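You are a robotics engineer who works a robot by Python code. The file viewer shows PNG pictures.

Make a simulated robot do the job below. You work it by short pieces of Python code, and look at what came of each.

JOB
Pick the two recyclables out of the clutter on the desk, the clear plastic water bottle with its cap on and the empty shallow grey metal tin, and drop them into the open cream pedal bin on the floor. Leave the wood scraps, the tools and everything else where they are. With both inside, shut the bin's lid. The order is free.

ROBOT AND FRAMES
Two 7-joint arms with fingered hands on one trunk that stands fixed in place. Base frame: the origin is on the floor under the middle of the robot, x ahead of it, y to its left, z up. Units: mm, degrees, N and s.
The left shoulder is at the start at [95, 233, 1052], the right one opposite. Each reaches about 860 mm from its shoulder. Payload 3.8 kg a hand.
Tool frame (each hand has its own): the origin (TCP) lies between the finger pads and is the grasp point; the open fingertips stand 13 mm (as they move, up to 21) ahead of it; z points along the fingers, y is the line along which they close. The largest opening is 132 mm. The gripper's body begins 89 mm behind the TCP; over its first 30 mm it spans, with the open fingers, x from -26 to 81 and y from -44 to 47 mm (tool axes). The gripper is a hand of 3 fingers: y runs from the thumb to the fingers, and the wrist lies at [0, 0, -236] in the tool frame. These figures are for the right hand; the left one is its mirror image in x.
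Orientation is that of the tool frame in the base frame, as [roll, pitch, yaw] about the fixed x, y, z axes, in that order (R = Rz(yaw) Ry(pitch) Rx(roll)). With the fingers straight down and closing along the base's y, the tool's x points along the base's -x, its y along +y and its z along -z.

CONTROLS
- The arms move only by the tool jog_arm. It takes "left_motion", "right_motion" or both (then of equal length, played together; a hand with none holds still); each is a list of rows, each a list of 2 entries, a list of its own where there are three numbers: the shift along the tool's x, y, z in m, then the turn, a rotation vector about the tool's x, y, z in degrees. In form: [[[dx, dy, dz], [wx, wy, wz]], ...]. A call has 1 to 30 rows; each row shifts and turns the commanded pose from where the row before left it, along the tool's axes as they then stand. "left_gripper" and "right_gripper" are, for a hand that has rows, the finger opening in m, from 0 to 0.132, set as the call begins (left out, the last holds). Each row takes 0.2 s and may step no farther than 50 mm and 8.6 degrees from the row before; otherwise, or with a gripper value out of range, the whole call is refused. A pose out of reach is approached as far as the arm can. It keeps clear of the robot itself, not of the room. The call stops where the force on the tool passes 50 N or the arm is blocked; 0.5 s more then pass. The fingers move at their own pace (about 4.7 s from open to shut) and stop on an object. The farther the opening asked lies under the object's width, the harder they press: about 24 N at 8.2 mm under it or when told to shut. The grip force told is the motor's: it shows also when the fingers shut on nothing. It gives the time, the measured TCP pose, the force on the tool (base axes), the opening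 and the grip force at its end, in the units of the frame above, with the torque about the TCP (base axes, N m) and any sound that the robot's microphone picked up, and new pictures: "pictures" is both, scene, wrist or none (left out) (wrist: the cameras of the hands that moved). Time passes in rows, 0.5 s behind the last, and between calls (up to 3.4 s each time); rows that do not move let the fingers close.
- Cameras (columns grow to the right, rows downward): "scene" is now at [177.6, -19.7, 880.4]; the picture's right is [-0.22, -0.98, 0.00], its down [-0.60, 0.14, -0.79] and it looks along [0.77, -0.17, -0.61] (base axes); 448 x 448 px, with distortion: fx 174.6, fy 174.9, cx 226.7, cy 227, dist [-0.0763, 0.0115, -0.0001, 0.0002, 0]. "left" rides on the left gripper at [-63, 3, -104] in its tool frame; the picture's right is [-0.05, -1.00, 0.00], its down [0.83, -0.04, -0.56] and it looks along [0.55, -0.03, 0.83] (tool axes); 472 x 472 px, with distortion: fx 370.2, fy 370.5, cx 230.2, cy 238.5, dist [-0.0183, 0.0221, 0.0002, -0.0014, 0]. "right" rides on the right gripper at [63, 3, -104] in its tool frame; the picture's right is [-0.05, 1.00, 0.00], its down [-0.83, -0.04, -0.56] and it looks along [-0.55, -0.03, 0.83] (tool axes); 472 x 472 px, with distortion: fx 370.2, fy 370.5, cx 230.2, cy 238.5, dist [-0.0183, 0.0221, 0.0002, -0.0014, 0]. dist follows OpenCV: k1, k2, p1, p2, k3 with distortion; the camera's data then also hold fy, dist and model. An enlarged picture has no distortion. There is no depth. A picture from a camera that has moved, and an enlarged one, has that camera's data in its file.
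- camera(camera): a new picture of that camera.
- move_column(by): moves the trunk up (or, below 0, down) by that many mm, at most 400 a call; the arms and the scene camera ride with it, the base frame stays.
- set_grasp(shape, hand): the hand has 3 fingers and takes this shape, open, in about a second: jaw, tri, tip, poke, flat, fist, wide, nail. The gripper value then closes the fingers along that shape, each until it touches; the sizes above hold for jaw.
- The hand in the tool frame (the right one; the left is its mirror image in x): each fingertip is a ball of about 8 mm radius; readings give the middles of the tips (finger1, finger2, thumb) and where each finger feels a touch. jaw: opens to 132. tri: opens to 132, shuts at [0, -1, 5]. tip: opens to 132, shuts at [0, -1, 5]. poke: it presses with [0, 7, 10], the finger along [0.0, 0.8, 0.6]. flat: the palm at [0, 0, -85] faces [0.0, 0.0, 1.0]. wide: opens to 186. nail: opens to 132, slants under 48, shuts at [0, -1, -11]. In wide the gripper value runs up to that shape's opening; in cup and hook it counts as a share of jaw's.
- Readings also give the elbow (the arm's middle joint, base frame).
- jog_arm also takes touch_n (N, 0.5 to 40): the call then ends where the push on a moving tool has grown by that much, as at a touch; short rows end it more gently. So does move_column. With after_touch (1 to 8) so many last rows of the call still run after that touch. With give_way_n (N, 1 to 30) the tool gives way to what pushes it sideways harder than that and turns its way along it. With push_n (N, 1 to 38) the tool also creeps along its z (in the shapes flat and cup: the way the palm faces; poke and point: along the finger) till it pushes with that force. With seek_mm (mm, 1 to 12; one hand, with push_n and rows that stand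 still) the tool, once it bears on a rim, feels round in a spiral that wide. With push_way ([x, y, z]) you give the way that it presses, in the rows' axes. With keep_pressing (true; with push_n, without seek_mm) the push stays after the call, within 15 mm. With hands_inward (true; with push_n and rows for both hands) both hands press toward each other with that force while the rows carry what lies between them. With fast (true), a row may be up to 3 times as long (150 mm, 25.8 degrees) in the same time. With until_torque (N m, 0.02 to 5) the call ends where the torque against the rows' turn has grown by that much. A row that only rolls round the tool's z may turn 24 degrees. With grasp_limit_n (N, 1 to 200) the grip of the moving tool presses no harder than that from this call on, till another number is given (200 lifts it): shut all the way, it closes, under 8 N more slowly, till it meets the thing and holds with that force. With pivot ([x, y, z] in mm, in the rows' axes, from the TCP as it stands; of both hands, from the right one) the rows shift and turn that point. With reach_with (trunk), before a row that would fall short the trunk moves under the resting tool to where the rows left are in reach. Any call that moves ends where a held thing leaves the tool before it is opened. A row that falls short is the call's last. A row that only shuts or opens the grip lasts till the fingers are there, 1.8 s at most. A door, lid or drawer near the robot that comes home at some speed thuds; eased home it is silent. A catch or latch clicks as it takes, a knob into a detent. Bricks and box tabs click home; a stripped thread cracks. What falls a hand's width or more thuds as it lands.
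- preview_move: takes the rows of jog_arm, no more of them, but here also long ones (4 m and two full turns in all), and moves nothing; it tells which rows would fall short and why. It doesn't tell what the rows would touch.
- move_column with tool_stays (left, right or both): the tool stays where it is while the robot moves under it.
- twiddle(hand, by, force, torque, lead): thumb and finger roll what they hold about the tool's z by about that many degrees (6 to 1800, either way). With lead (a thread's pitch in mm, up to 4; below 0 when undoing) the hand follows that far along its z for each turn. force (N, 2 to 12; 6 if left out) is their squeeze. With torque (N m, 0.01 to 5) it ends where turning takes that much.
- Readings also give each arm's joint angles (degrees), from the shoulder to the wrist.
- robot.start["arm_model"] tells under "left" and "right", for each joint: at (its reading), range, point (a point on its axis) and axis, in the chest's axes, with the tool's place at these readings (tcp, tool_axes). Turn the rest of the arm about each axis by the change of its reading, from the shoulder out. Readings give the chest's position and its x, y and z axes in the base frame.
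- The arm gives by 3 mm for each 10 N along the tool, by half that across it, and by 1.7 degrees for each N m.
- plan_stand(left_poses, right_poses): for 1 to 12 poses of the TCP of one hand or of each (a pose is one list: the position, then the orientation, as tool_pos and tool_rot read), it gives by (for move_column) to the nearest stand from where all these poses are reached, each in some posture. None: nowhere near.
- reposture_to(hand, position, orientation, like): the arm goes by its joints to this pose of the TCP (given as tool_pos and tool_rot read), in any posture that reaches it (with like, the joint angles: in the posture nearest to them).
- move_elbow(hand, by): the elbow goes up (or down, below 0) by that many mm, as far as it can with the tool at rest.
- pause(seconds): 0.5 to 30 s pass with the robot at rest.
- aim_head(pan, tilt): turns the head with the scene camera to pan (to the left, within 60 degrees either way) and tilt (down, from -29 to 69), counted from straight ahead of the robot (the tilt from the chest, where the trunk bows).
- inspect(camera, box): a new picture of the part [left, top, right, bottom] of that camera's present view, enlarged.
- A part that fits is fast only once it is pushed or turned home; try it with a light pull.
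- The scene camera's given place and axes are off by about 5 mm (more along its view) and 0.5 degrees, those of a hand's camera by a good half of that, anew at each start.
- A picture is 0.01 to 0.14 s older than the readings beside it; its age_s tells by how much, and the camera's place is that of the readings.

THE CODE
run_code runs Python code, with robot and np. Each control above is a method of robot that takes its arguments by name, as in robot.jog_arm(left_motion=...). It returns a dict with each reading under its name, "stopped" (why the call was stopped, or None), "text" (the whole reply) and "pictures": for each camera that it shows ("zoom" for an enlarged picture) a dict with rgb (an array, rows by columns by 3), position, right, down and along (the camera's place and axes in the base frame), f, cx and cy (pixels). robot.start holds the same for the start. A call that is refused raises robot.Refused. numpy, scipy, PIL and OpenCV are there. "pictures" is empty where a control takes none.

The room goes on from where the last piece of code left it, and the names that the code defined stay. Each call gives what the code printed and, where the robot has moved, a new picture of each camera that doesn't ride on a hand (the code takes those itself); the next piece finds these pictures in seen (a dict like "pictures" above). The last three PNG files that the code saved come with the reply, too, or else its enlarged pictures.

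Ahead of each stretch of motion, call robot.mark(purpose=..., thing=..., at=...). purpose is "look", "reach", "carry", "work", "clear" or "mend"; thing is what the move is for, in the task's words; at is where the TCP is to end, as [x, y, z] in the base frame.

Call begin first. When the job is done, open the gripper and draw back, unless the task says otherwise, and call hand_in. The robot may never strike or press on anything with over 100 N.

Request:
begin()

```text
The code runs in /workdir/runs/start0.
t: 0.0
left_tool_pos: [368.2, -47.5, 1001.8]
left_tool_rot: [-180.0, -0.1, -180.0]
left_force: [-0.2, 0.1, 0.2]
left_torque: [0.02, -0.01, -0.01]
left_grip_width: 131.9
left_gripper_force: 0.1
left_shape: jaw
left_fingertips: [[-12.0, 74.1, 5.3], [12.8, 74.3, 4.6], [-0.3, -75.2, 4.2]]
left_joint angles: [125.0, 28.9, -48.5, 102.5, -75.9, 115.1, 15.8]
left_elbow: [413.7, 215.2, 1106.3]
right_tool_pos: [377.8, -477.0, 1004.4]
right_tool_rot: [180.0, 0.1, -180.0]
right_force: [0.3, 0.1, -0.4]
right_torque: [0.03, 0.05, -0.03]
right_grip_width: 131.9
right_gripper_force: 0.2
right_shape: jaw
right_fingertips: [[11.6, 74.6, 4.2], [-11.6, 74.4, 5.3], [0.6, -74.4, 3.9]]
right_joint angles: [49.9, 143.1, -29.0, 103.1, -42.7, 79.9, 90.3]
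right_elbow: [81.9, -459.5, 1272.1]
trunk travel left (down, up): [-344.0, 137.0]
chest position: [48.1, 0.6, 1044.6]
chest axes: [[0.8701, 0.0, -0.4928], [0.0, 1.0, 0.0], [0.4928, 0.0, 0.8701]]
head pan, tilt: [-12.8, 37.9]
at 0 s; pictures: scene
```

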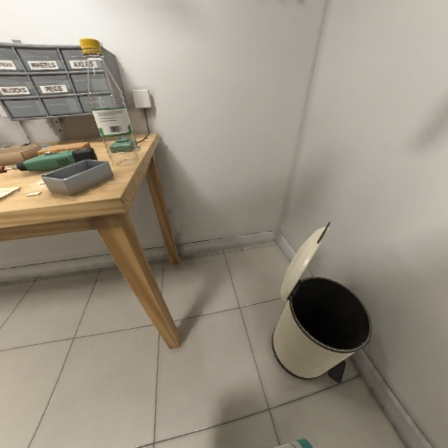

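```python
import json
print({k:(v if k not in('pictures','text') else '...') for k,v in robot.start.items()})
from PIL import Image
def save(p,name,scale=1):
    im=Image.fromarray(np.asarray(p['rgb']).astype(np.uint8))
    if scale!=1: im=im.resize((int(im.width*scale),int(im.height*scale)),Image.LANCZOS)
    im.save(name)
def meta(p): return {k:v for k,v in p.items() if k!='rgb'}
s0=robot.camera(camera='scene')['pictures']['scene']
print(meta(s0))
save(s0,'s0.png',2)
l0=robot.camera(camera='left')['pictures']['left']; save(l0,'l0.png',2); print(meta(l0))
r0=robot.camera(camera='right')['pictures']['right']; save(r0,'r0.png',2); print(meta(r0))
```

```text
{'stopped': None, 'text': '...', 't': 0.0, 'left_tool_pos': [368.2, -47.5, 1001.8], 'left_tool_rot': [-180.0, -0.1, -180.0], 'left_force': [-0.2, 0.1, 0.2], 'left_torque': [0.02, -0.01, -0.01], 'left_grip_width': 131.9, 'left_gripper_force': 0.1, 'left_shape': 'jaw', 'left_fingertips': [[-12.0, 74.1, 5.3], [12.8, 74.3, 4.6], [-0.3, -75.2, 4.2]], 'left_joint angles': [125.0, 28.9, -48.5, 102.5, -75.9, 115.1, 15.8], 'left_elbow': [413.7, 215.2, 1106.3], 'right_tool_pos': [377.8, -477.0, 1004.4], 'right_tool_rot': [180.0, 0.1, -180.0], 'right_force': [0.3, 0.1, -0.4], 'right_torque': [0.03, 0.05, -0.03], 'right_grip_width': 131.9, 'right_gripper_force': 0.2, 'right_shape': 'jaw', 'right_fingertips': [[11.6, 74.6, 4.2], [-11.6, 74.4, 5.3], [0.6, -74.4, 3.9]], 'right_joint angles': [49.9, 143.1, -29.0, 103.1, -42.7, 79.9, 90.3], 'right_elbow': [81.9, -459.5, 1272.1], 'trunk travel left (down, up)': [-344.0, 137.0], 'chest position': [48.1, 0.6, 1044.6], 'chest axes': [[0.8701, 0.0, -0.4928], [0.0, 1.0, 0.0], [0.4928, 0.0, 0.8701]], 'head pan, tilt': [-12.8, 37.9], 'pictures': '...', 'arm_model': {'left': {'at': [124.98, 28.89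, -48.46, 102.51, -75.92, 115.07, 15.8], 'range': [[-66.0, 170.0], [-23.0, 147.0], [-147.0, 147.0], [2.0, 144.0], [-164.0, 164.0], [-115.0, 115.0], [-172.0, 172.0]], 'point': [[20.0, 173.9, 0.0], [36.7, 233.4, 30.7], [114.3, 236.1, 88.3], [287.8, 216.2, 234.3], [269.0, 128.3, 277.5], [183.4, -48.1, 327.6], [210.5, -48.1, 279.7]], 'axis': [[0.0, -0.9553, -0.2955], [-0.5733, -0.2421, 0.7828], [-0.8023, -0.0279, -0.5962], [0.5393, -0.4618, -0.7042], [0.4234, 0.8715, -0.2473], [0.8373, -0.2722, 0.4742], [-0.4928, 0.0001, 0.8701]], 'slides': [False, False, False, False, False, False, False], 'tcp': [299.8, -48.1, 121.9], 'tool_axes': [[-0.8701, -0.0001, -0.4928], [0.0, 1.0, -0.0001], [0.4928, -0.0001, -0.8701]]}, 'right': {'at': [49.93, 143.14, -29.0, 103.12, -42.75, 79.93, 90.3], 'range': [[-66.0, 170.0], [-23.0, 147.0], [-147.0, 147.0], [2.0, 144.0], [-164.0, 164.0], [-115.0, 115.0], [-172.0, 172.0]], 'point': [[20.0, -173.9, 0.0], [35.6, -240.8, 6.9], [-7.8, -304.8, 65.0], [-83.7, -458.5, 214.7], [-1.1, -478.0, 267.0], [189.7, -477.0, 334.5], [216.9, -477.0, 286.6]], 'axis': [[0.0, -0.9553, 0.2955], [-0.6438, -0.2261, -0.731], [-0.4493, -0.6617, 0.6003], [-0.2297, 0.7349, 0.6381], [0.9428, 0.0053, 0.3333], [-0.0047, 1.0, -0.0026], [0.4929, 0.0001, -0.8701]], 'slides': [False, False, False, False, False, False, False], 'tcp': [306.3, -476.9, 128.8], 'tool_axes': [[-0.8701, -0.0001, -0.4929], [-0.0001, 1.0, 0.0001], [0.4929, 0.0001, -0.8701]]}}}
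{'position': array([177.6, -19.7, 880.4]), 'right': array([-0.2208, -0.9753,  0.    ]), 'down': array([-0.5986,  0.1355, -0.7895]), 'along': array([ 0.77  , -0.1743, -0.6138]), 'f': 174.6, 'cx': 226.7, 'cy': 227.0, 'fy': 174.9, 'dist': array([-0.0763,  0.0115, -0.0001,  0.0002,  0.    ]), 'model': 'radial', 'age_s': 0.048}
{'position': array([ 433. ,  -43.4, 1107. ]), 'right': array([ 5.120e-02, -9.986e-01,  4.000e-04]), 'down': array([-0.8306, -0.0424,  0.5552]), 'along': array([-0.5545, -0.0287, -0.8317]), 'f': 370.2, 'cx': 230.2, 'cy': 238.5, 'fy': 370.5, 'dist': array([-0.0183,  0.0221,  0.0002, -0.0014,  0.    ]), 'model': 'radial', 'age_s': 0.021}
{'position': array([ 314. , -473.8, 1107.9]), 'right': array([5.340e-02, 9.986e-01, 1.000e-04]), 'down': array([ 0.8305, -0.0444,  0.5551]), 'along': array([ 0.5543, -0.0295, -0.8318]), 'f': 370.2, 'cx': 230.2, 'cy': 238.5, 'fy': 370.5, 'dist': array([-0.0183,  0.0221,  0.0002, -0.0014,  0.    ]), 'model': 'radial', 'age_s': 0.026}
at 0 s; pictures: s0.png, l0.png, r0.png
```

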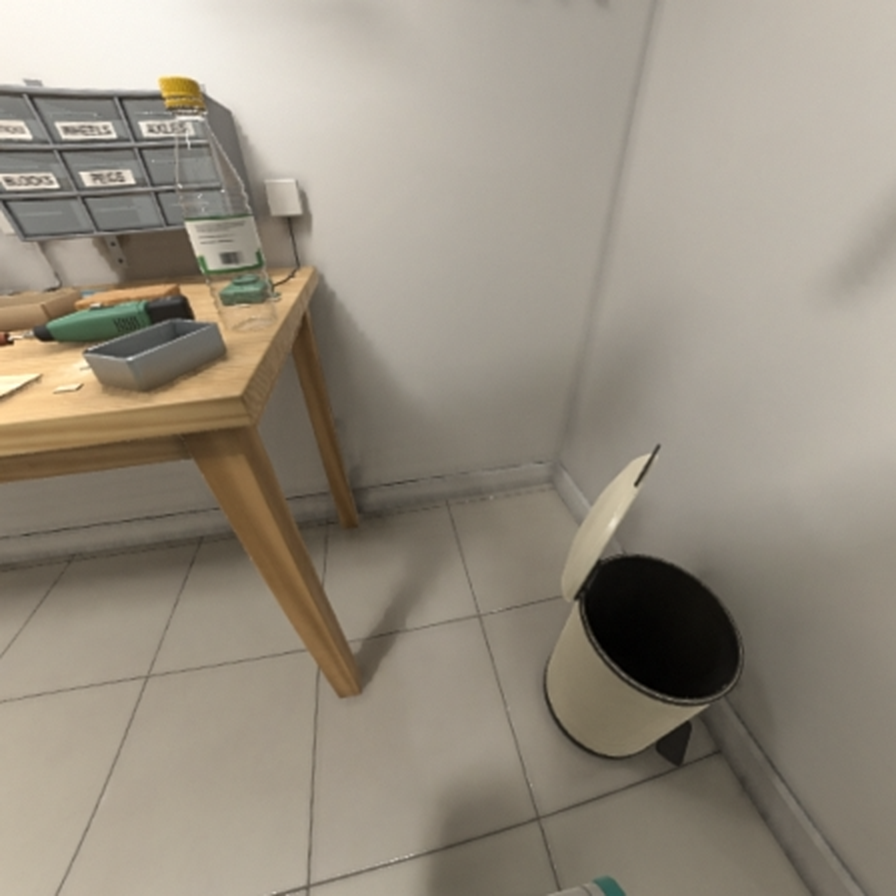

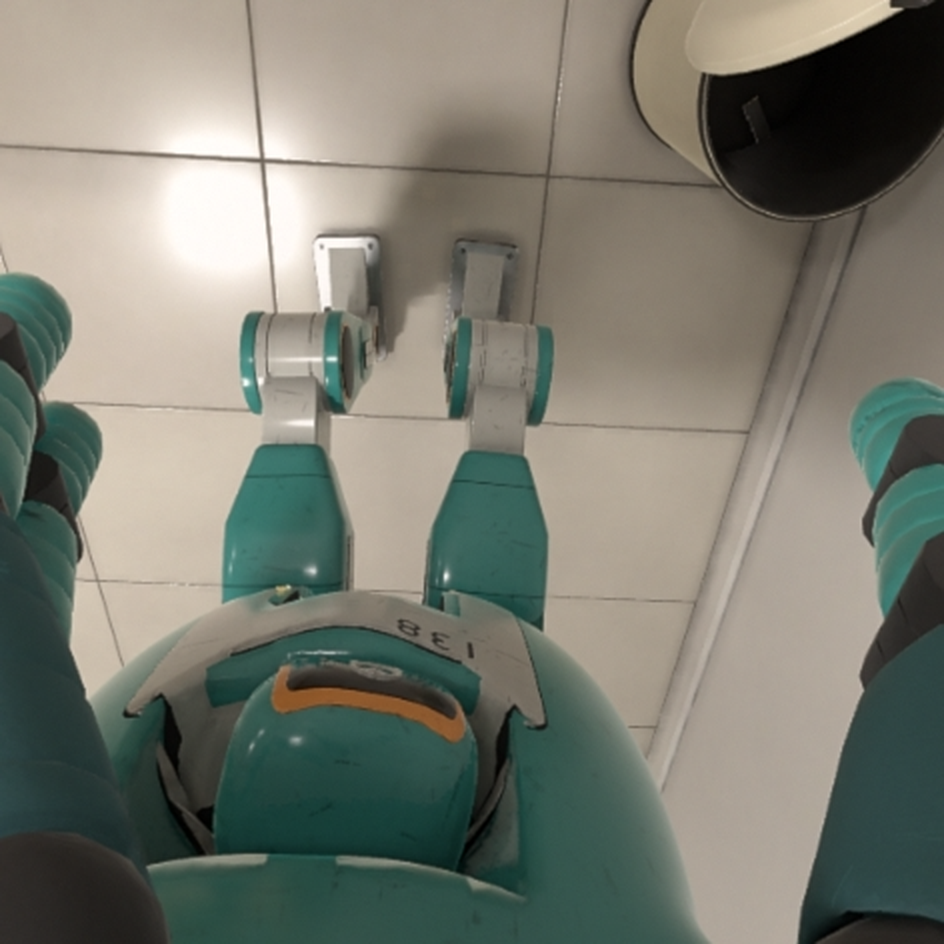

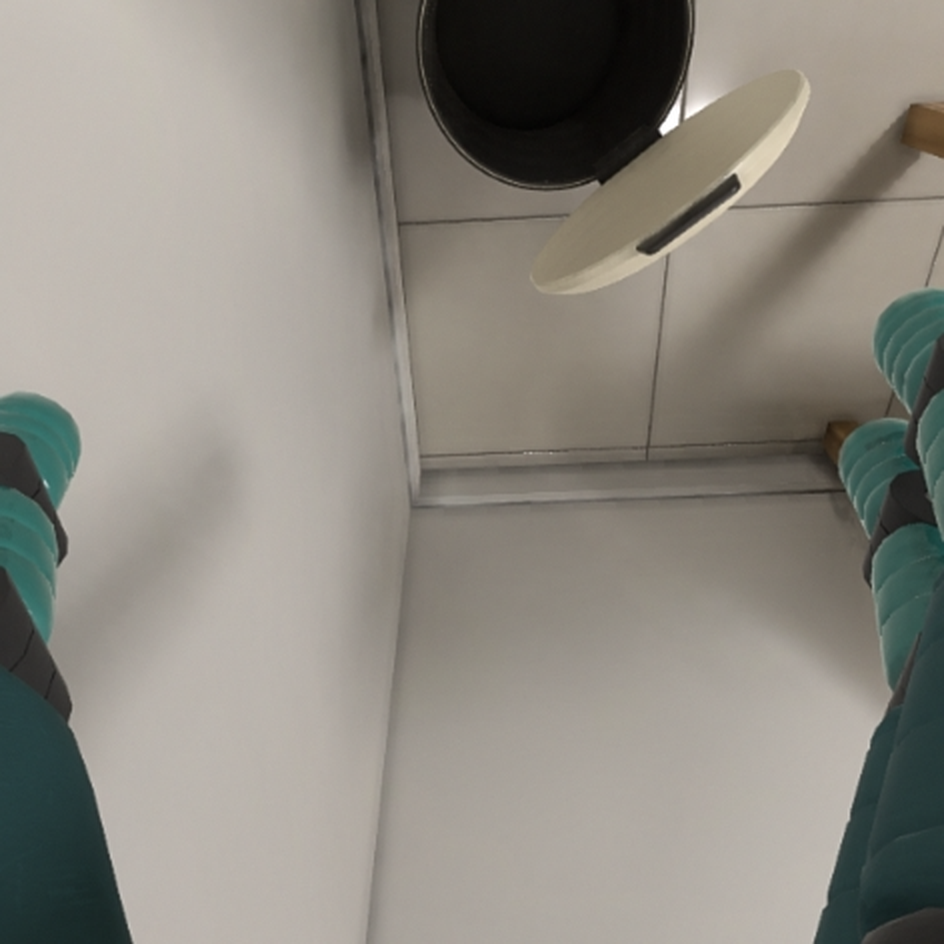

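```python
z1=robot.inspect(camera='scene',box=[0,20,190,210])['pictures']['zoom']; save(z1,'z1.png',2 if z1['rgb'].shape[0]<600 else 1); print(meta(z1),z1['rgb'].shape)
z2=robot.inspect(camera='scene',box=[230,210,410,390])['pictures']['zoom']; save(z2,'z2.png',2 if z1['rgb'].shape[0]<600 else 1); print(meta(z2))
z3=robot.inspect(camera='scene',box=[50,170,240,360])['pictures']['zoom']; save(z3,'z3.png',2 if z1['rgb'].shape[0]<600 else 1); print(meta(z3))
```

```text
{'position': array([177.6, -19.7, 880.4]), 'right': array([-0.2208, -0.9753,  0.    ]), 'down': array([-0.5986,  0.1355, -0.7895]), 'along': array([ 0.77  , -0.1743, -0.6138]), 'f': 352.6, 'cx': 522.3, 'cy': 478.6, 'age_s': 0.048} (448, 448, 3)
{'position': array([177.6, -19.7, 880.4]), 'right': array([-0.2208, -0.9753,  0.    ]), 'down': array([-0.5986,  0.1355, -0.7895]), 'along': array([ 0.77  , -0.1743, -0.6138]), 'f': 382.0, 'cx': -7.2, 'cy': 41.8, 'age_s': 0.048}
{'position': array([177.6, -19.7, 880.4]), 'right': array([-0.2208, -0.9753,  0.    ]), 'down': array([-0.5986,  0.1355, -0.7895]), 'along': array([ 0.77  , -0.1743, -0.6138]), 'f': 368.9, 'cx': 418.6, 'cy': 132.1, 'age_s': 0.048}
at 0 s; pictures: z1.png, z2.png, z3.png
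```

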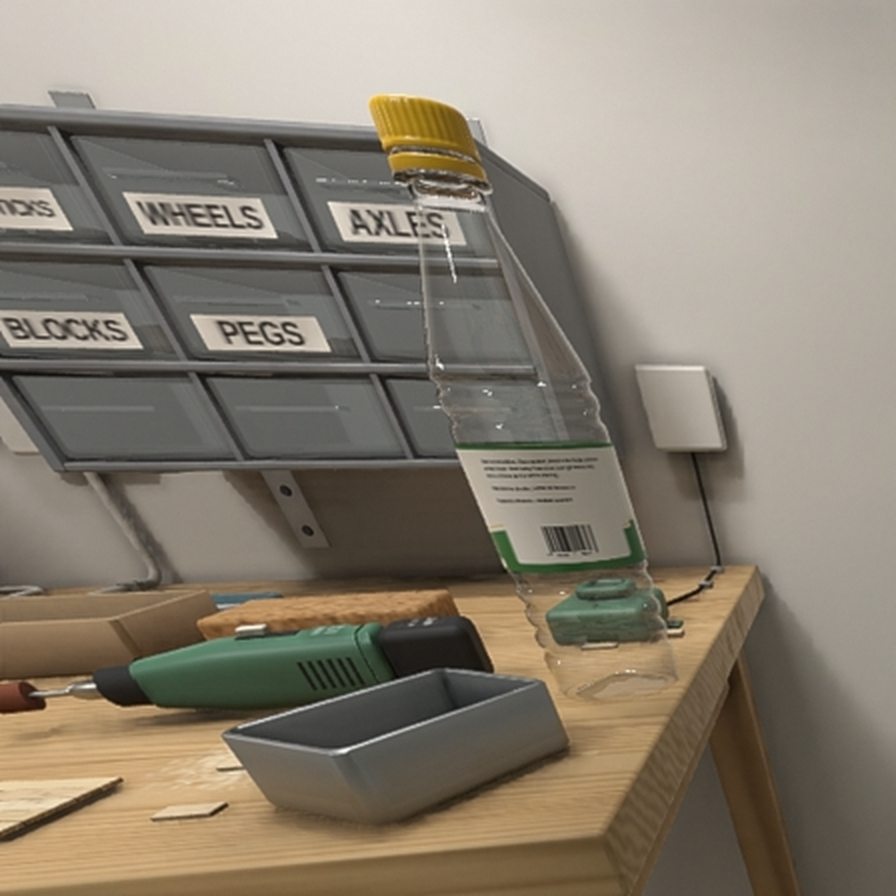

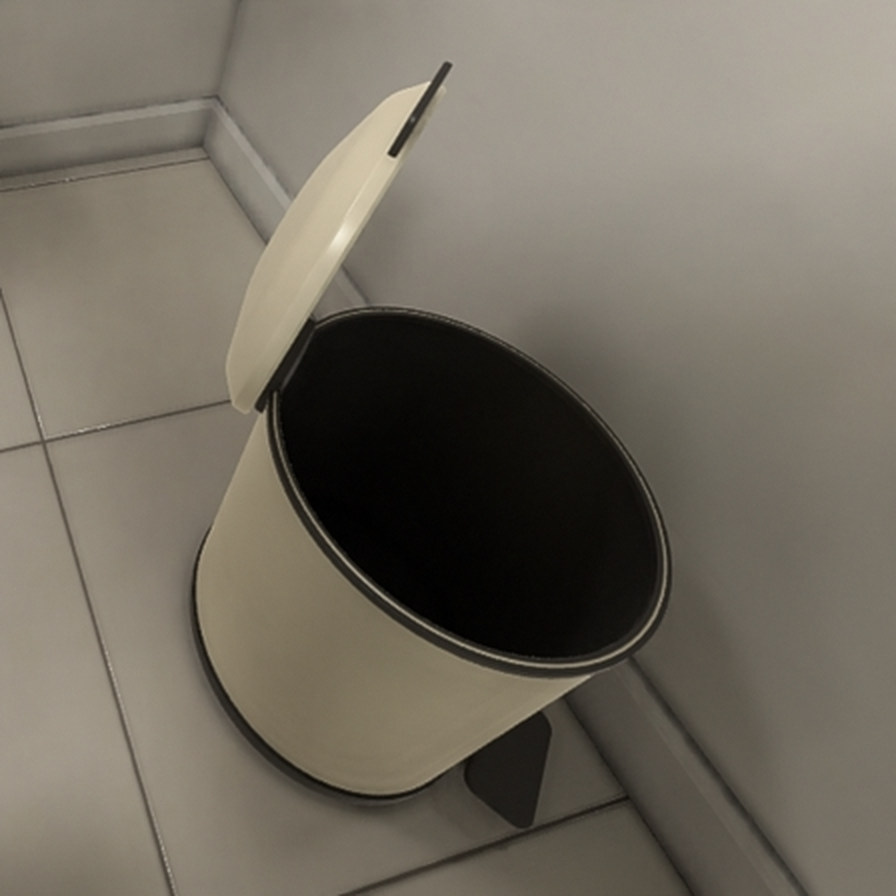

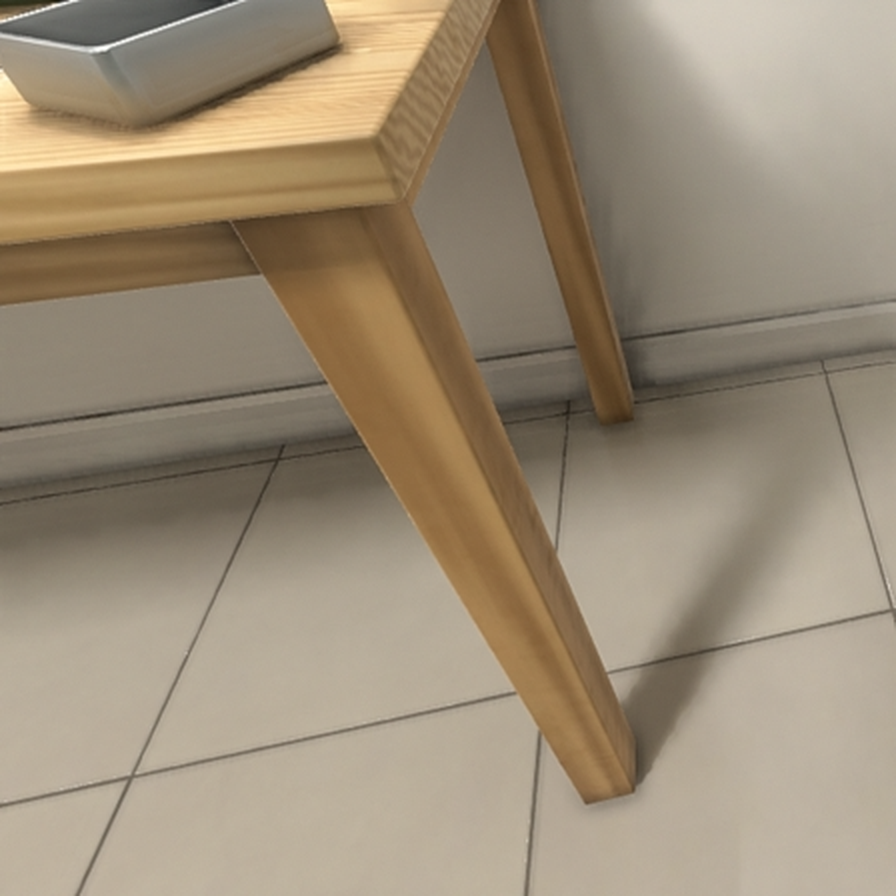

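```python
import cv2
from scipy.spatial.transform import Rotation as Rot
from scipy.optimize import least_squares
np.set_printoptions(precision=1,suppress=True)
def ray(p,u,v,s=2):
    u=(u+0.5)/s-0.5; v=(v+0.5)/s-0.5
    fx=p['f'];fy=p.get('fy',fx)
    if 'dist' in p:
        K=np.array([[fx,0,p['cx']],[0,fy,p['cy']],[0,0,1]])
        x,y=cv2.undistortPointsIter(np.array([[[u,v]]],float),K,np.array(p['dist'],float),None,None,(3,100,1e-9))[0,0]
    else:
        x=(u-p['cx'])/fx;y=(v-p['cy'])/fy
    d=np.array(p['along'])+x*np.array(p['right'])+y*np.array(p['down'])
    return np.array(p['position'],float),d/np.linalg.norm(d)
def onz(p,u,v,z,s=2):
    o,d=ray(p,u,v,s); return o+d*(z-o[2])/d[2]
def proj(p,X,s=2):
    X=np.atleast_2d(np.array(X,float))-np.array(p['position'])
    c=np.stack([X@p['right'],X@p['down'],X@p['along']],1)
    fx=p['f'];fy=p.get('fy',fx)
    K=np.array([[fx,0,p['cx']],[0,fy,p['cy']],[0,0,1]])
    uv=cv2.projectPoints(c,np.zeros(3),np.zeros(3),K,np.array(p.get('dist',np.zeros(5)),float))[0][:,0]
    return (uv+0.5)*s-0.5
def tri(*rs):
    A=np.zeros((3,3));b=np.zeros(3)
    for o,d in rs:
        M=np.eye(3)-np.outer(d,d);A+=M;b+=M@o
    X=np.linalg.solve(A,b)
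    return X,[round(float(np.linalg.norm(np.cross(X-o,d))),1) for o,d in rs]
print('leg foot',onz(z3,587,803,0),onz(z3,634,792,0),onz(z3,636,765,0))
print('rear leg',onz(z3,600,423,0),onz(z3,634,419,0))
print('leg foot r0',onz(r0,910,105,0),onz(r0,902,143,0))
for z in (700,720,740,750,760,780):
    print(z,'corner',onz(z3,375,140,z),'rear',onz(z1,755,567,z), 'legtop',onz(z3,362,210,z-30),onz(z3,232,223,z-30))
print('wall corner',onz(z2,205,148,0),onz(r0,421,470,0))
print('wall r',onz(z2,690,890,0),onz(z2,570,700,0),onz(r0,400,223,0))
print('wall back',onz(z3,0,482,0),onz(z3,880,345,0))
# lid tab
print(tri(ray(z2,392,155),ray(r0,738,180)),tri(ray(z2,449,63),ray(r0,642,250)))
```

```text
leg foot [479.7 169.7   0. ] [478.9 123.6   0. ] [502.8 121.4   0. ]
rear leg [978.8 170.3  -0. ] [975.3 119.7   0. ]
leg foot r0 [480.7 126.3   0. ] [528.1 128.8   0. ]
700 corner [556.8 135.9 700. ] rear [1397.1  135.6  700. ] legtop [540.1 148.7 670. ] [541.7 209.  670. ]
720 corner [514.7 118.7 720. ] rear [1261.9  118.4  720. ] legtop [505.7 132.7 690. ] [507.1 187.3 690. ]
740 corner [472.7 101.4 740. ] rear [1126.7  101.2  740. ] legtop [471.2 116.7 710. ] [472.5 165.5 710. ]
750 corner [451.7  92.8 750. ] rear [1059.1   92.5  750. ] legtop [454.  108.7 720. ] [455.2 154.7 720. ]
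760 corner [430.7  84.2 760. ] rear [991.5  83.9 760. ] legtop [436.7 100.7 730. ] [437.9 143.8 730. ]
780 corner [388.6  66.9 780. ] rear [856.3  66.7 780. ] legtop [402.3  84.7 750. ] [403.3 122.  750. ]
wall corner [1028.  -592.6    0. ] [1032.4 -583.4    0. ]
wall r [ 138.1 -585.7    0. ] [ 261.2 -590.4    0. ] [ 600.1 -578.1    0. ]
wall back [1056.   992.4    0. ] [1048.5 -290.8    0. ]
(array([ 426.9, -299.3,  597.6]), [3.1, 3.1]) (array([ 466.9, -361.3,  617.4]), [0.5, 0.5])
at 0 s; pictures: none, as the robot has not moved
```

```python
zl=robot.inspect(camera='left',box=[300,0,472,172])['pictures']['zoom']
zr=robot.inspect(camera='right',box=[195,0,415,220])['pictures']['zoom']
zt0=robot.inspect(camera='scene',box=[35,130,125,220])['pictures']['zoom']
robot.mark(purpose='look',thing='the clutter on the desk',at=[377.8,-477.0,1004.4])
r=robot.aim_head(pan=30,tilt=20)
print(r['text'])
s1=r['pictures']['scene']; save(s1,'s1.png',2); print(meta(s1))
save(zl,'zl.png',2); save(zr,'zr.png',2)
```

```text
t: 1.5
left_tool_pos: [368.2, -47.5, 1001.9]
left_tool_rot: [-180.0, -0.1, -180.0]
left_force: [0.2, 0.5, 0.0]
left_torque: [0.0, -0.06, 0.01]
left_grip_width: 131.9
left_gripper_force: 0.1
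left_shape: jaw
left_fingertips: [[-12.0, 74.1, 5.3], [12.8, 74.3, 4.6], [-0.3, -75.2, 4.2]]
left_joint angles: [125.0, 28.9, -48.5, 102.5, -75.9, 115.1, 15.8]
left_elbow: [413.7, 215.2, 1106.3]
right_tool_pos: [377.8, -477.0, 1004.4]
right_tool_rot: [180.0, 0.1, -180.0]
right_force: [0.2, -0.1, 0.2]
right_torque: [-0.02, 0.0, 0.05]
right_grip_width: 131.9
right_gripper_force: 0.0
right_shape: jaw
right_fingertips: [[11.6, 74.6, 4.2], [-11.6, 74.4, 5.3], [0.6, -74.4, 3.9]]
right_joint angles: [49.9, 143.1, -29.0, 103.1, -42.7, 79.9, 90.3]
right_elbow: [81.9, -459.5, 1272.1]
trunk travel left (down, up): [-344.0, 137.0]
chest position: [48.1, 0.6, 1044.6]
chest axes: [[0.8701, 0.0, -0.4928], [0.0, 1.0, 0.0], [0.4928, 0.0, 0.8701]]
head pan, tilt: [30.1, 19.9]
{'position': array([174.1,  48.4, 909.7]), 'right': array([ 0.5, -0.9,  0. ]), 'down': array([-0.3, -0.2, -0.9]), 'along': array([ 0.8,  0.5, -0.3]), 'f': 174.6, 'cx': 226.7, 'cy': 227.0, 'fy': 174.9, 'dist': array([-0.1,  0. , -0. ,  0. ,  0. ]), 'model': 'radial', 'age_s': 0.048}
at 2 s; pictures: scene, s1.png, zl.png, zr.png
```

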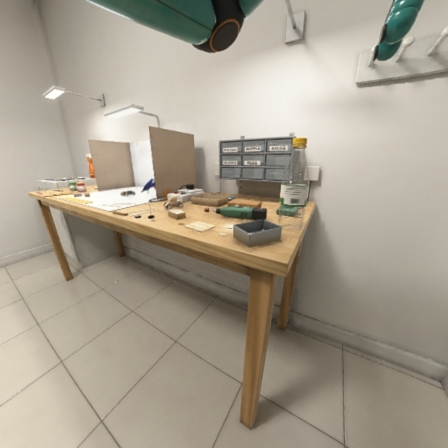

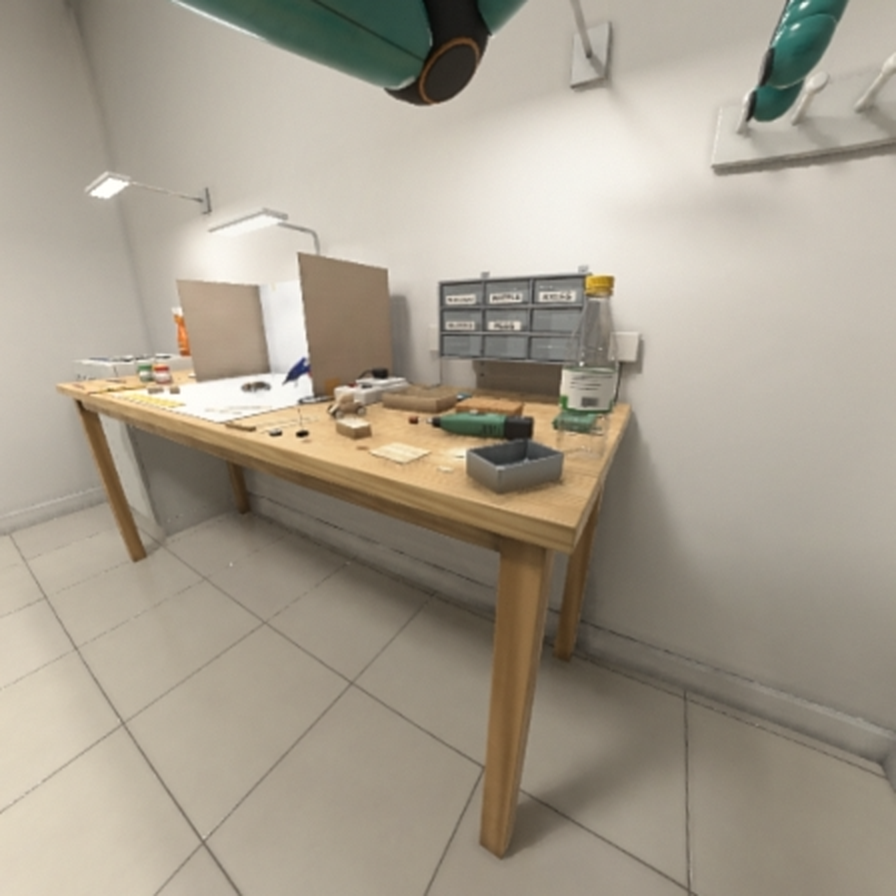

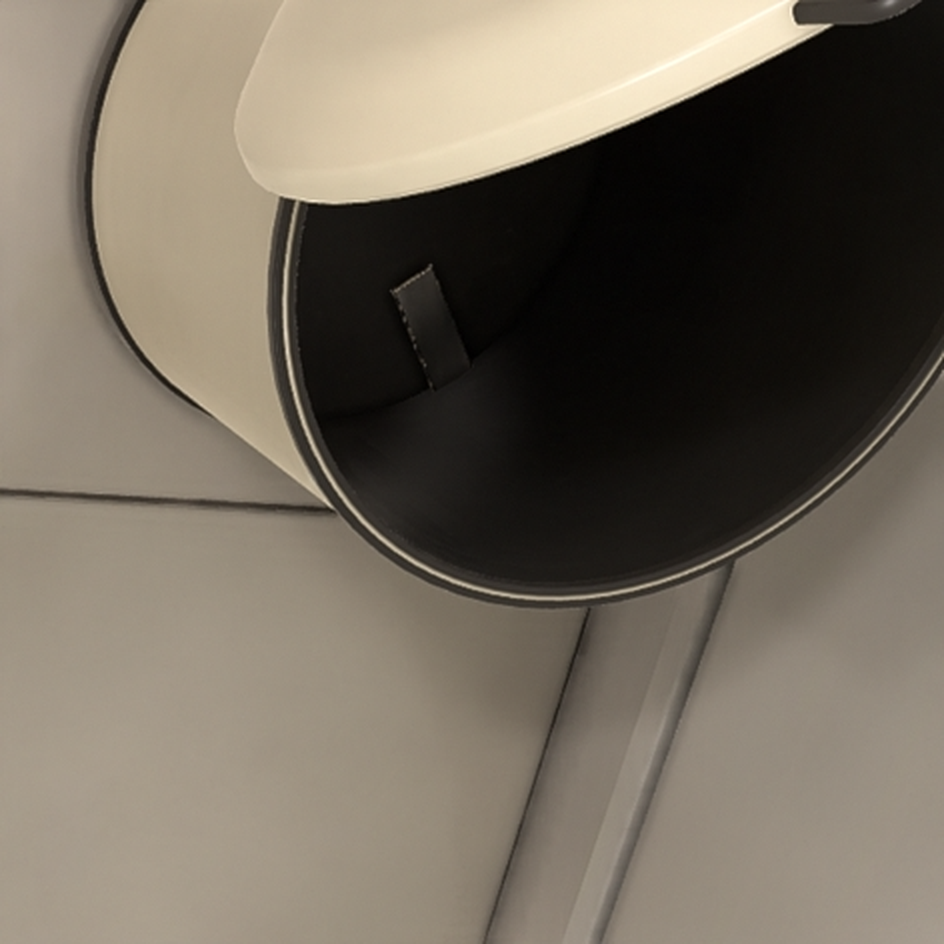

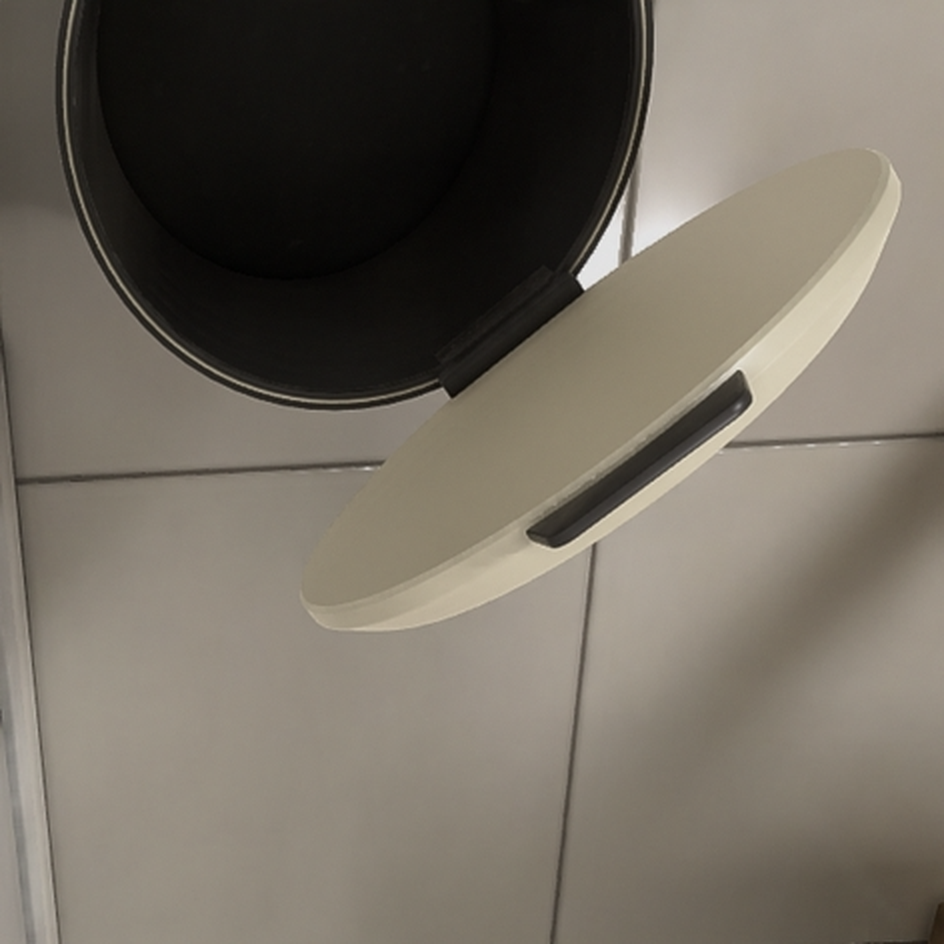

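```python
zt1=robot.inspect(camera='scene',box=[222,200,302,280])['pictures']['zoom']; save(zt1,'zt1.png',2)
zb1=robot.inspect(camera='scene',box=[210,130,330,250])['pictures']['zoom']; save(zb1,'zb1.png',2)
save(zt0,'zt0.png',2)
```

```text
at 2 s; pictures: zt1.png, zb1.png, zt0.png
```

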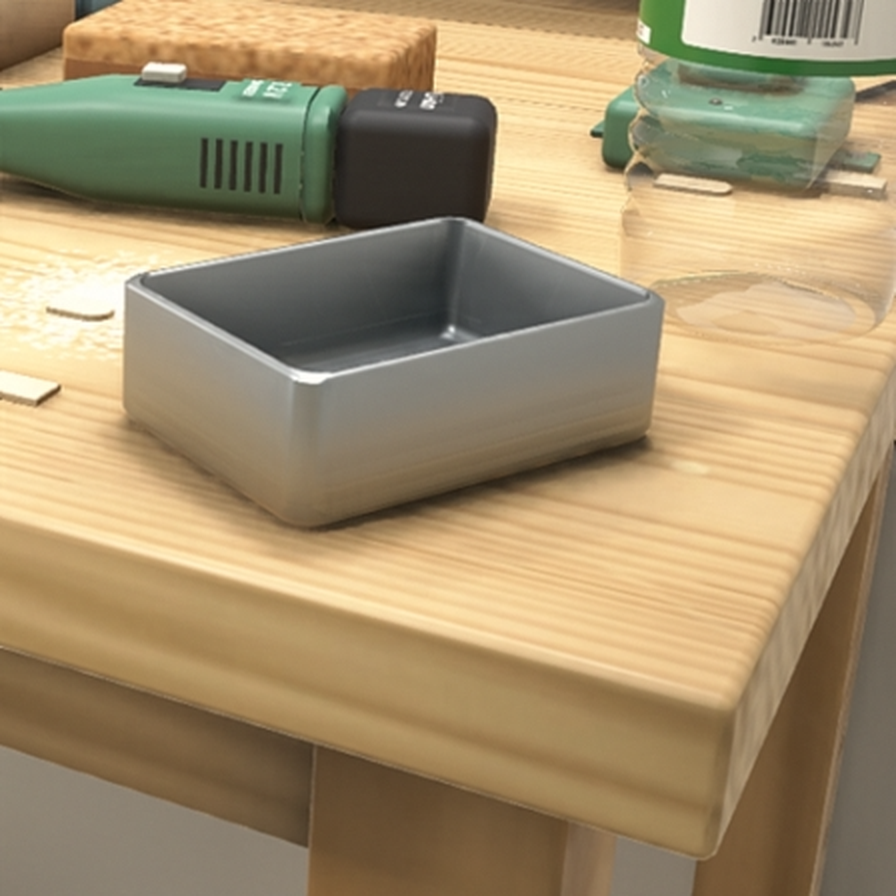

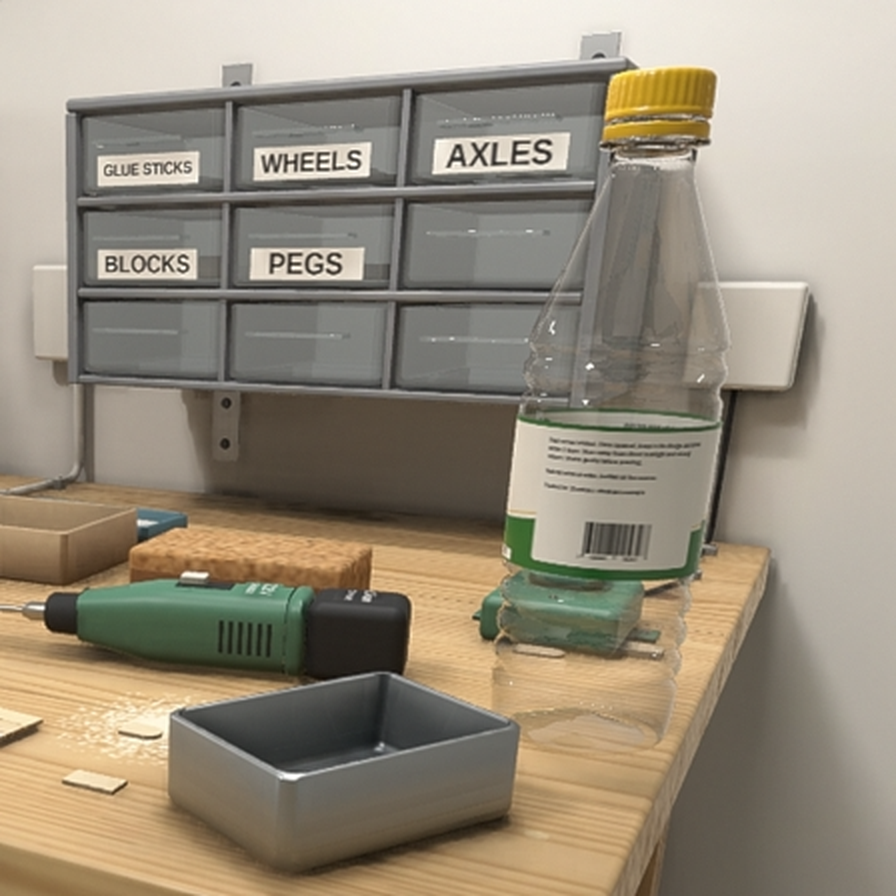

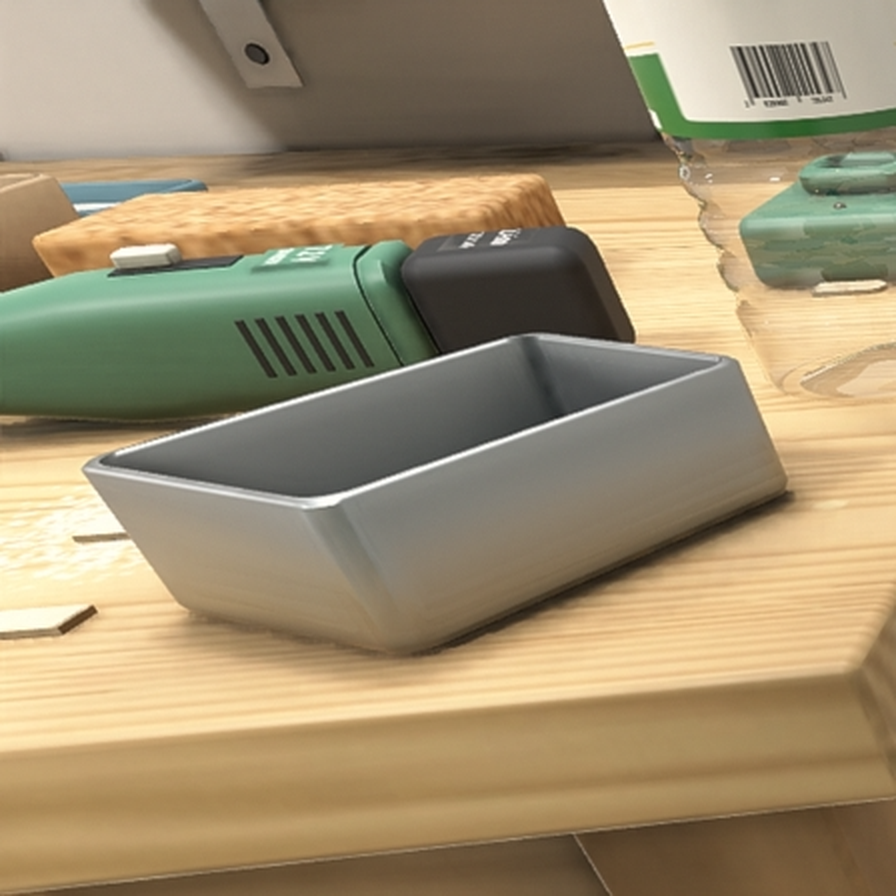

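```python
za=robot.inspect(camera='scene',box=[20,120,140,240])['pictures']['zoom']; save(za,'za.png',2)
zb=robot.inspect(camera='scene',box=[130,140,250,260])['pictures']['zoom']; save(zb,'zb.png',2)
```

```text
at 2 s; pictures: za.png, zb.png
```

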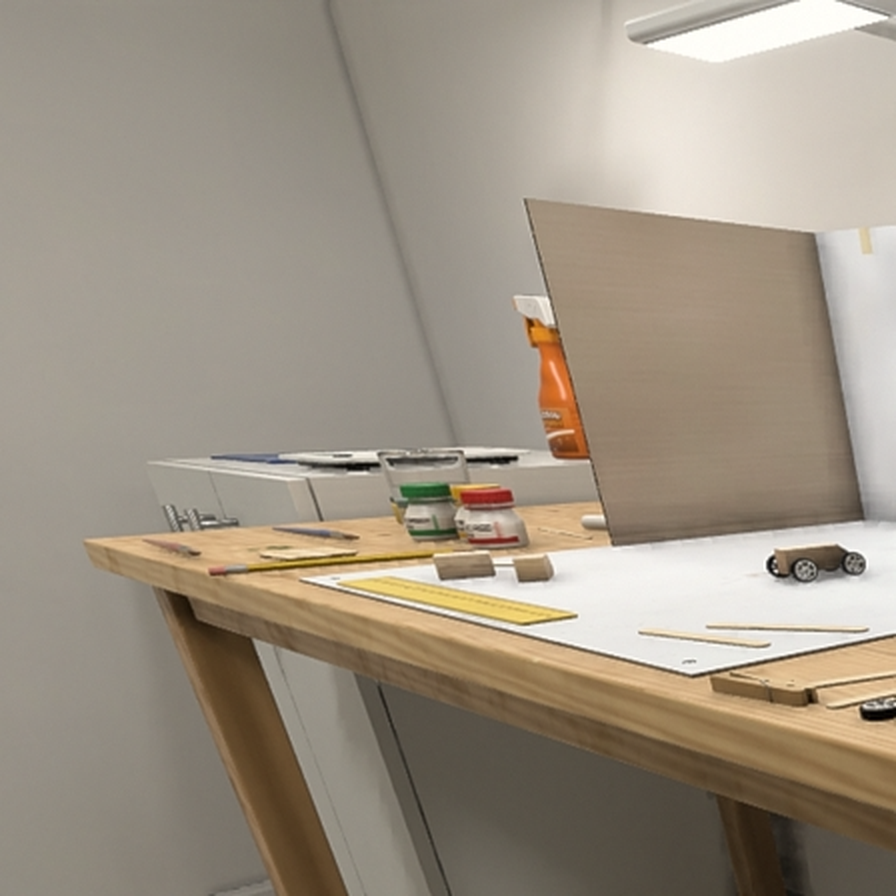

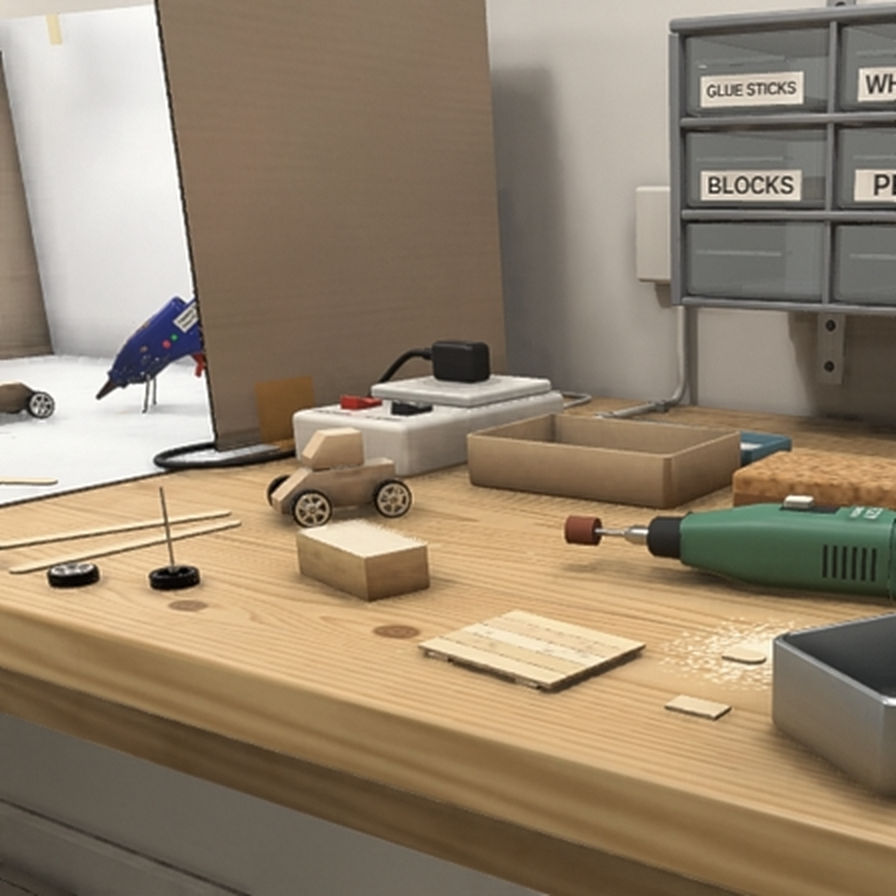

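```python
print('desk corner',tri(ray(zt0,853,672),ray(zt1,728,708)), tri(ray(z3,375,140),ray(zt1,728,708)))
print('rear corner',tri(ray(z1,755,567),ray(zb1,768,547)))
print('leg foot', onz(s1,503,858,0),onz(s1,481,843,0))
tin={'near':((320,506),(308,380)),'left':((84,467),(126,281)),'far':((528,334),(453,216)),'right':((735,358),(663,295))}
for k,(a,b) in tin.items(): print(k,tri(ray(zt0,*a),ray(zt1,*b)))
print('near bottom',tri(ray(zt0,403,653),ray(zt1,305,527)))
print('scrap',tri(ray(zt0,93,605),ray(zt1,60,384)))
print('cap mid',tri(ray(z1,424,128),ray(zb1,661,97)))
print('barcode',tri(ray(z1,541,527),ray(zb1,585,522)),tri(ray(z1,590,525),ray(zb1,647,525)))
print('base',tri(ray(z1,620,685),ray(zb1,580,730)))
print('switch',tri(ray(zt0,145,250),ray(zt1,164,67)))
print('AXLES',tri(ray(z1,328,201),ray(zb1,434,138)))
for z in (770,775,780,785,790):
    P=[onz(zt1,*tin[k][1],z) for k in tin]; Q=[onz(zt0,*tin[k][0],z) for k in tin]
    print(z,np.mean(P,0),[round(np.linalg.norm(P[i]-P[(i+1)%4]),1) for i in range(4)],np.mean(Q,0),[round(np.linalg.norm(Q[i]-Q[(i+1)%4]),1) for i in range(4)])
# bin rim : cream line
rim=[(zr,[(65,100),(73,10),(80,190),(130,295),(200,362),(280,396),(340,402),(420,390),(610,210),(640,110),(646,30)]),
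     (zl,[(292,220),(288,300),(300,410),(335,490),(400,555),(480,591),(560,600),(660,582),(760,533),(860,455),(930,372)]),
     (z2,[(274,420),(300,505),(360,580),(440,635),(540,665),(620,650),(662,595),(665,540),(620,440),(540,365),(450,320),(380,309)])]
def res(x):
    return [np.linalg.norm(onz(p,u,v,x[2])[:2]-x[:2])-x[3] for p,pts in rim for u,v in pts]
f=least_squares(res,[330,-430,350,120]); print(f.x,np.round(f.fun,1))
base=[(z2,[(191,590),(205,670),(260,755),(330,798),(390,804)]),(zl,[(84,180),(100,60),(100,295),(150,372)])]
f2=least_squares(lambda x:[np.linalg.norm(onz(p,u,v,0)[:2]-x[:2])-x[2] for p,pts in base for u,v in pts],[330,-430,120]);print(f2.x,f2.fun)
print('hinge',onz(zr,445,385,f.x[2]+5),onz(zr,575,280,f.x[2]+5),onz(zr,440,355,f.x[2]+5),onz(zr,545,268,f.x[2]+5))
print('tab',tri(ray(z2,392,155),ray(zr,741,372),ray(zl,797,18)),tri(ray(z2,413,120),ray(zr,745,403),ray(zl,888,3)),tri(ray(z2,449,63),ray(zr,552,543)))
```

```text
desk corner (array([430.2,  84.1, 761. ]), [0.3, 0.3]) (array([431.6,  84.5, 759.7]), [0.1, 0.1])
rear corner (array([981.4,  82.6, 761.6]), [0.1, 0.1])
leg foot [478.8 119.1   0. ] [478.1 164.6   0. ]
near (array([449.4, 158.8, 790. ]), [0.4, 0.4])
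left (array([478.5, 208.3, 789.9]), [0.5, 0.5])
far (array([552.2, 169. , 789.3]), [0.8, 0.8])
right (array([519.6, 117.7, 790.6]), [0.5, 0.5])
near bottom (array([441.6, 155. , 767.1]), [0.2, 0.2])
scrap (array([482.5, 225. , 763.9]), [0.6, 0.6])
cap mid (array([603.2, 114.7, 959.8]), [1.0, 1.0])
barcode (array([576.3, 116.3, 839.1]), [0.8, 0.8]) (array([587.1,  99.7, 838.2]), [0.9, 0.9])
base (array([589. , 111.7, 767.8]), [0.8, 0.8])
switch (array([613.2, 268.8, 797.8]), [0.8, 0.8])
AXLES (array([864.3, 262.7, 977.4]), [1.0, 1.0])
770 [552.4 182.2 770. ] [np.float64(66.4), np.float64(94.7), np.float64(66.7), np.float64(96.0)] [573.2 204.6 770. ] [np.float64(70.4), np.float64(101.2), np.float64(70.0), np.float64(101.6)]
775 [538.8 177.4 775. ] [np.float64(64.0), np.float64(91.4), np.float64(64.3), np.float64(92.6)] [555.3 194.4 775. ] [np.float64(67.2), np.float64(96.7), np.float64(66.9), np.float64(97.0)]
780 [525.3 172.6 780. ] [np.float64(61.7), np.float64(88.0), np.float64(61.9), np.float64(89.1)] [537.4 184.3 780. ] [np.float64(64.0), np.float64(92.1), np.float64(63.7), np.float64(92.4)]
785 [511.7 167.9 785. ] [np.float64(59.3), np.float64(84.6), np.float64(59.5), np.float64(85.7)] [519.5 174.1 785. ] [np.float64(60.8), np.float64(87.5), np.float64(60.5), np.float64(87.8)]
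790 [498.2 163.1 790. ] [np.float64(56.9), np.float64(81.2), np.float64(57.1), np.float64(82.3)] [501.6 164.  790. ] [np.float64(57.6), np.float64(82.9), np.float64(57.3), np.float64(83.2)]
[ 366.6 -393.   347.   119. ] [ 0.1  0.9 -1.2 -1.6 -1.7 -1.7 -1.6 -0.   2.   2.2  2.8  2.8 -0.3 -1.8
 -2.9 -5.  -6.5 -7.4 -8.  -8.7 -7.  -5.  -3.7  0.4  2.9  4.1  6.   7.7
  8.7  9.7  9.7  5.3  0.9 -1.9]
[ 368.4 -405.4  134. ] [-5.2 -0.4  4.1  2.8  0.6  0.4  6.2 -2.  -6.6]
hinge [ 478.  -348.9  352. ] [ 437.4 -294.2  352. ] [ 465.1 -351.8  352. ] [ 431.8 -307.8  352. ]
tab (array([ 429.7, -299.6,  592.8]), [4.9, 3.3, 6.3]) (array([ 432.8, -305.6,  615.4]), [5.5, 3.2, 6.3]) (array([ 466.8, -358.5,  619.6]), [1.4, 1.4])
at 2 s; pictures: none, as the robot has not moved
```

```python
zf1=robot.inspect(camera='scene',box=[160,290,318,448])['pictures']['zoom']; save(zf1,'zf1.png',2)
zf2=robot.inspect(camera='scene',box=[290,280,448,438])['pictures']['zoom']; save(zf2,'zf2.png',2)
for n,o in dict(A=[(z2,44,442)],B=[(s0,539,818),(l0,548,176)],C=[(s0,309,887),(l0,262,159)],D=[(z3,824,372),(r0,648,447),(s1,687,700)],E=[(z3,131,777),(s1,353,683)],F=[(s1,203,841)],G=[(s1,265,622)]).items():
    print(n,[onz(p,u,v,0) for p,u,v in o])
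o,d=ray(s1,590,55); print('lamp bracket',o+d*(1045-o[0])/d[0])
o,d=ray(s1,715,165); print('pegs',o+d*(1045-o[0])/d[0])
print('cardboard',onz(zb,220,452,750))
```

```text
A [array([ 600.8, -185. ,    0. ])]
B [array([ 197.2, -182.9,    0. ]), array([ 213.9, -178.8,    0. ])]
C [array([198.2, 222. ,   0. ]), array([215.7, 223.4,   0. ])]
D [array([1007.8, -184.6,    0. ]), array([1005.7, -181.8,    0. ]), array([ 998. , -192.1,   -0. ])]
E [array([606.3, 627.3,   0. ]), array([603.4, 619.9,   0. ])]
F [array([198.1, 625.9,   0. ])]
G [array([ 605.5, 1030.1,    0. ])]
lamp bracket [1045.   243.1 1437.9]
pegs [1045.     0.2 1208.7]
cardboard [725.8 758.3 750. ]
at 2 s; pictures: zf1.png, zf2.png
```

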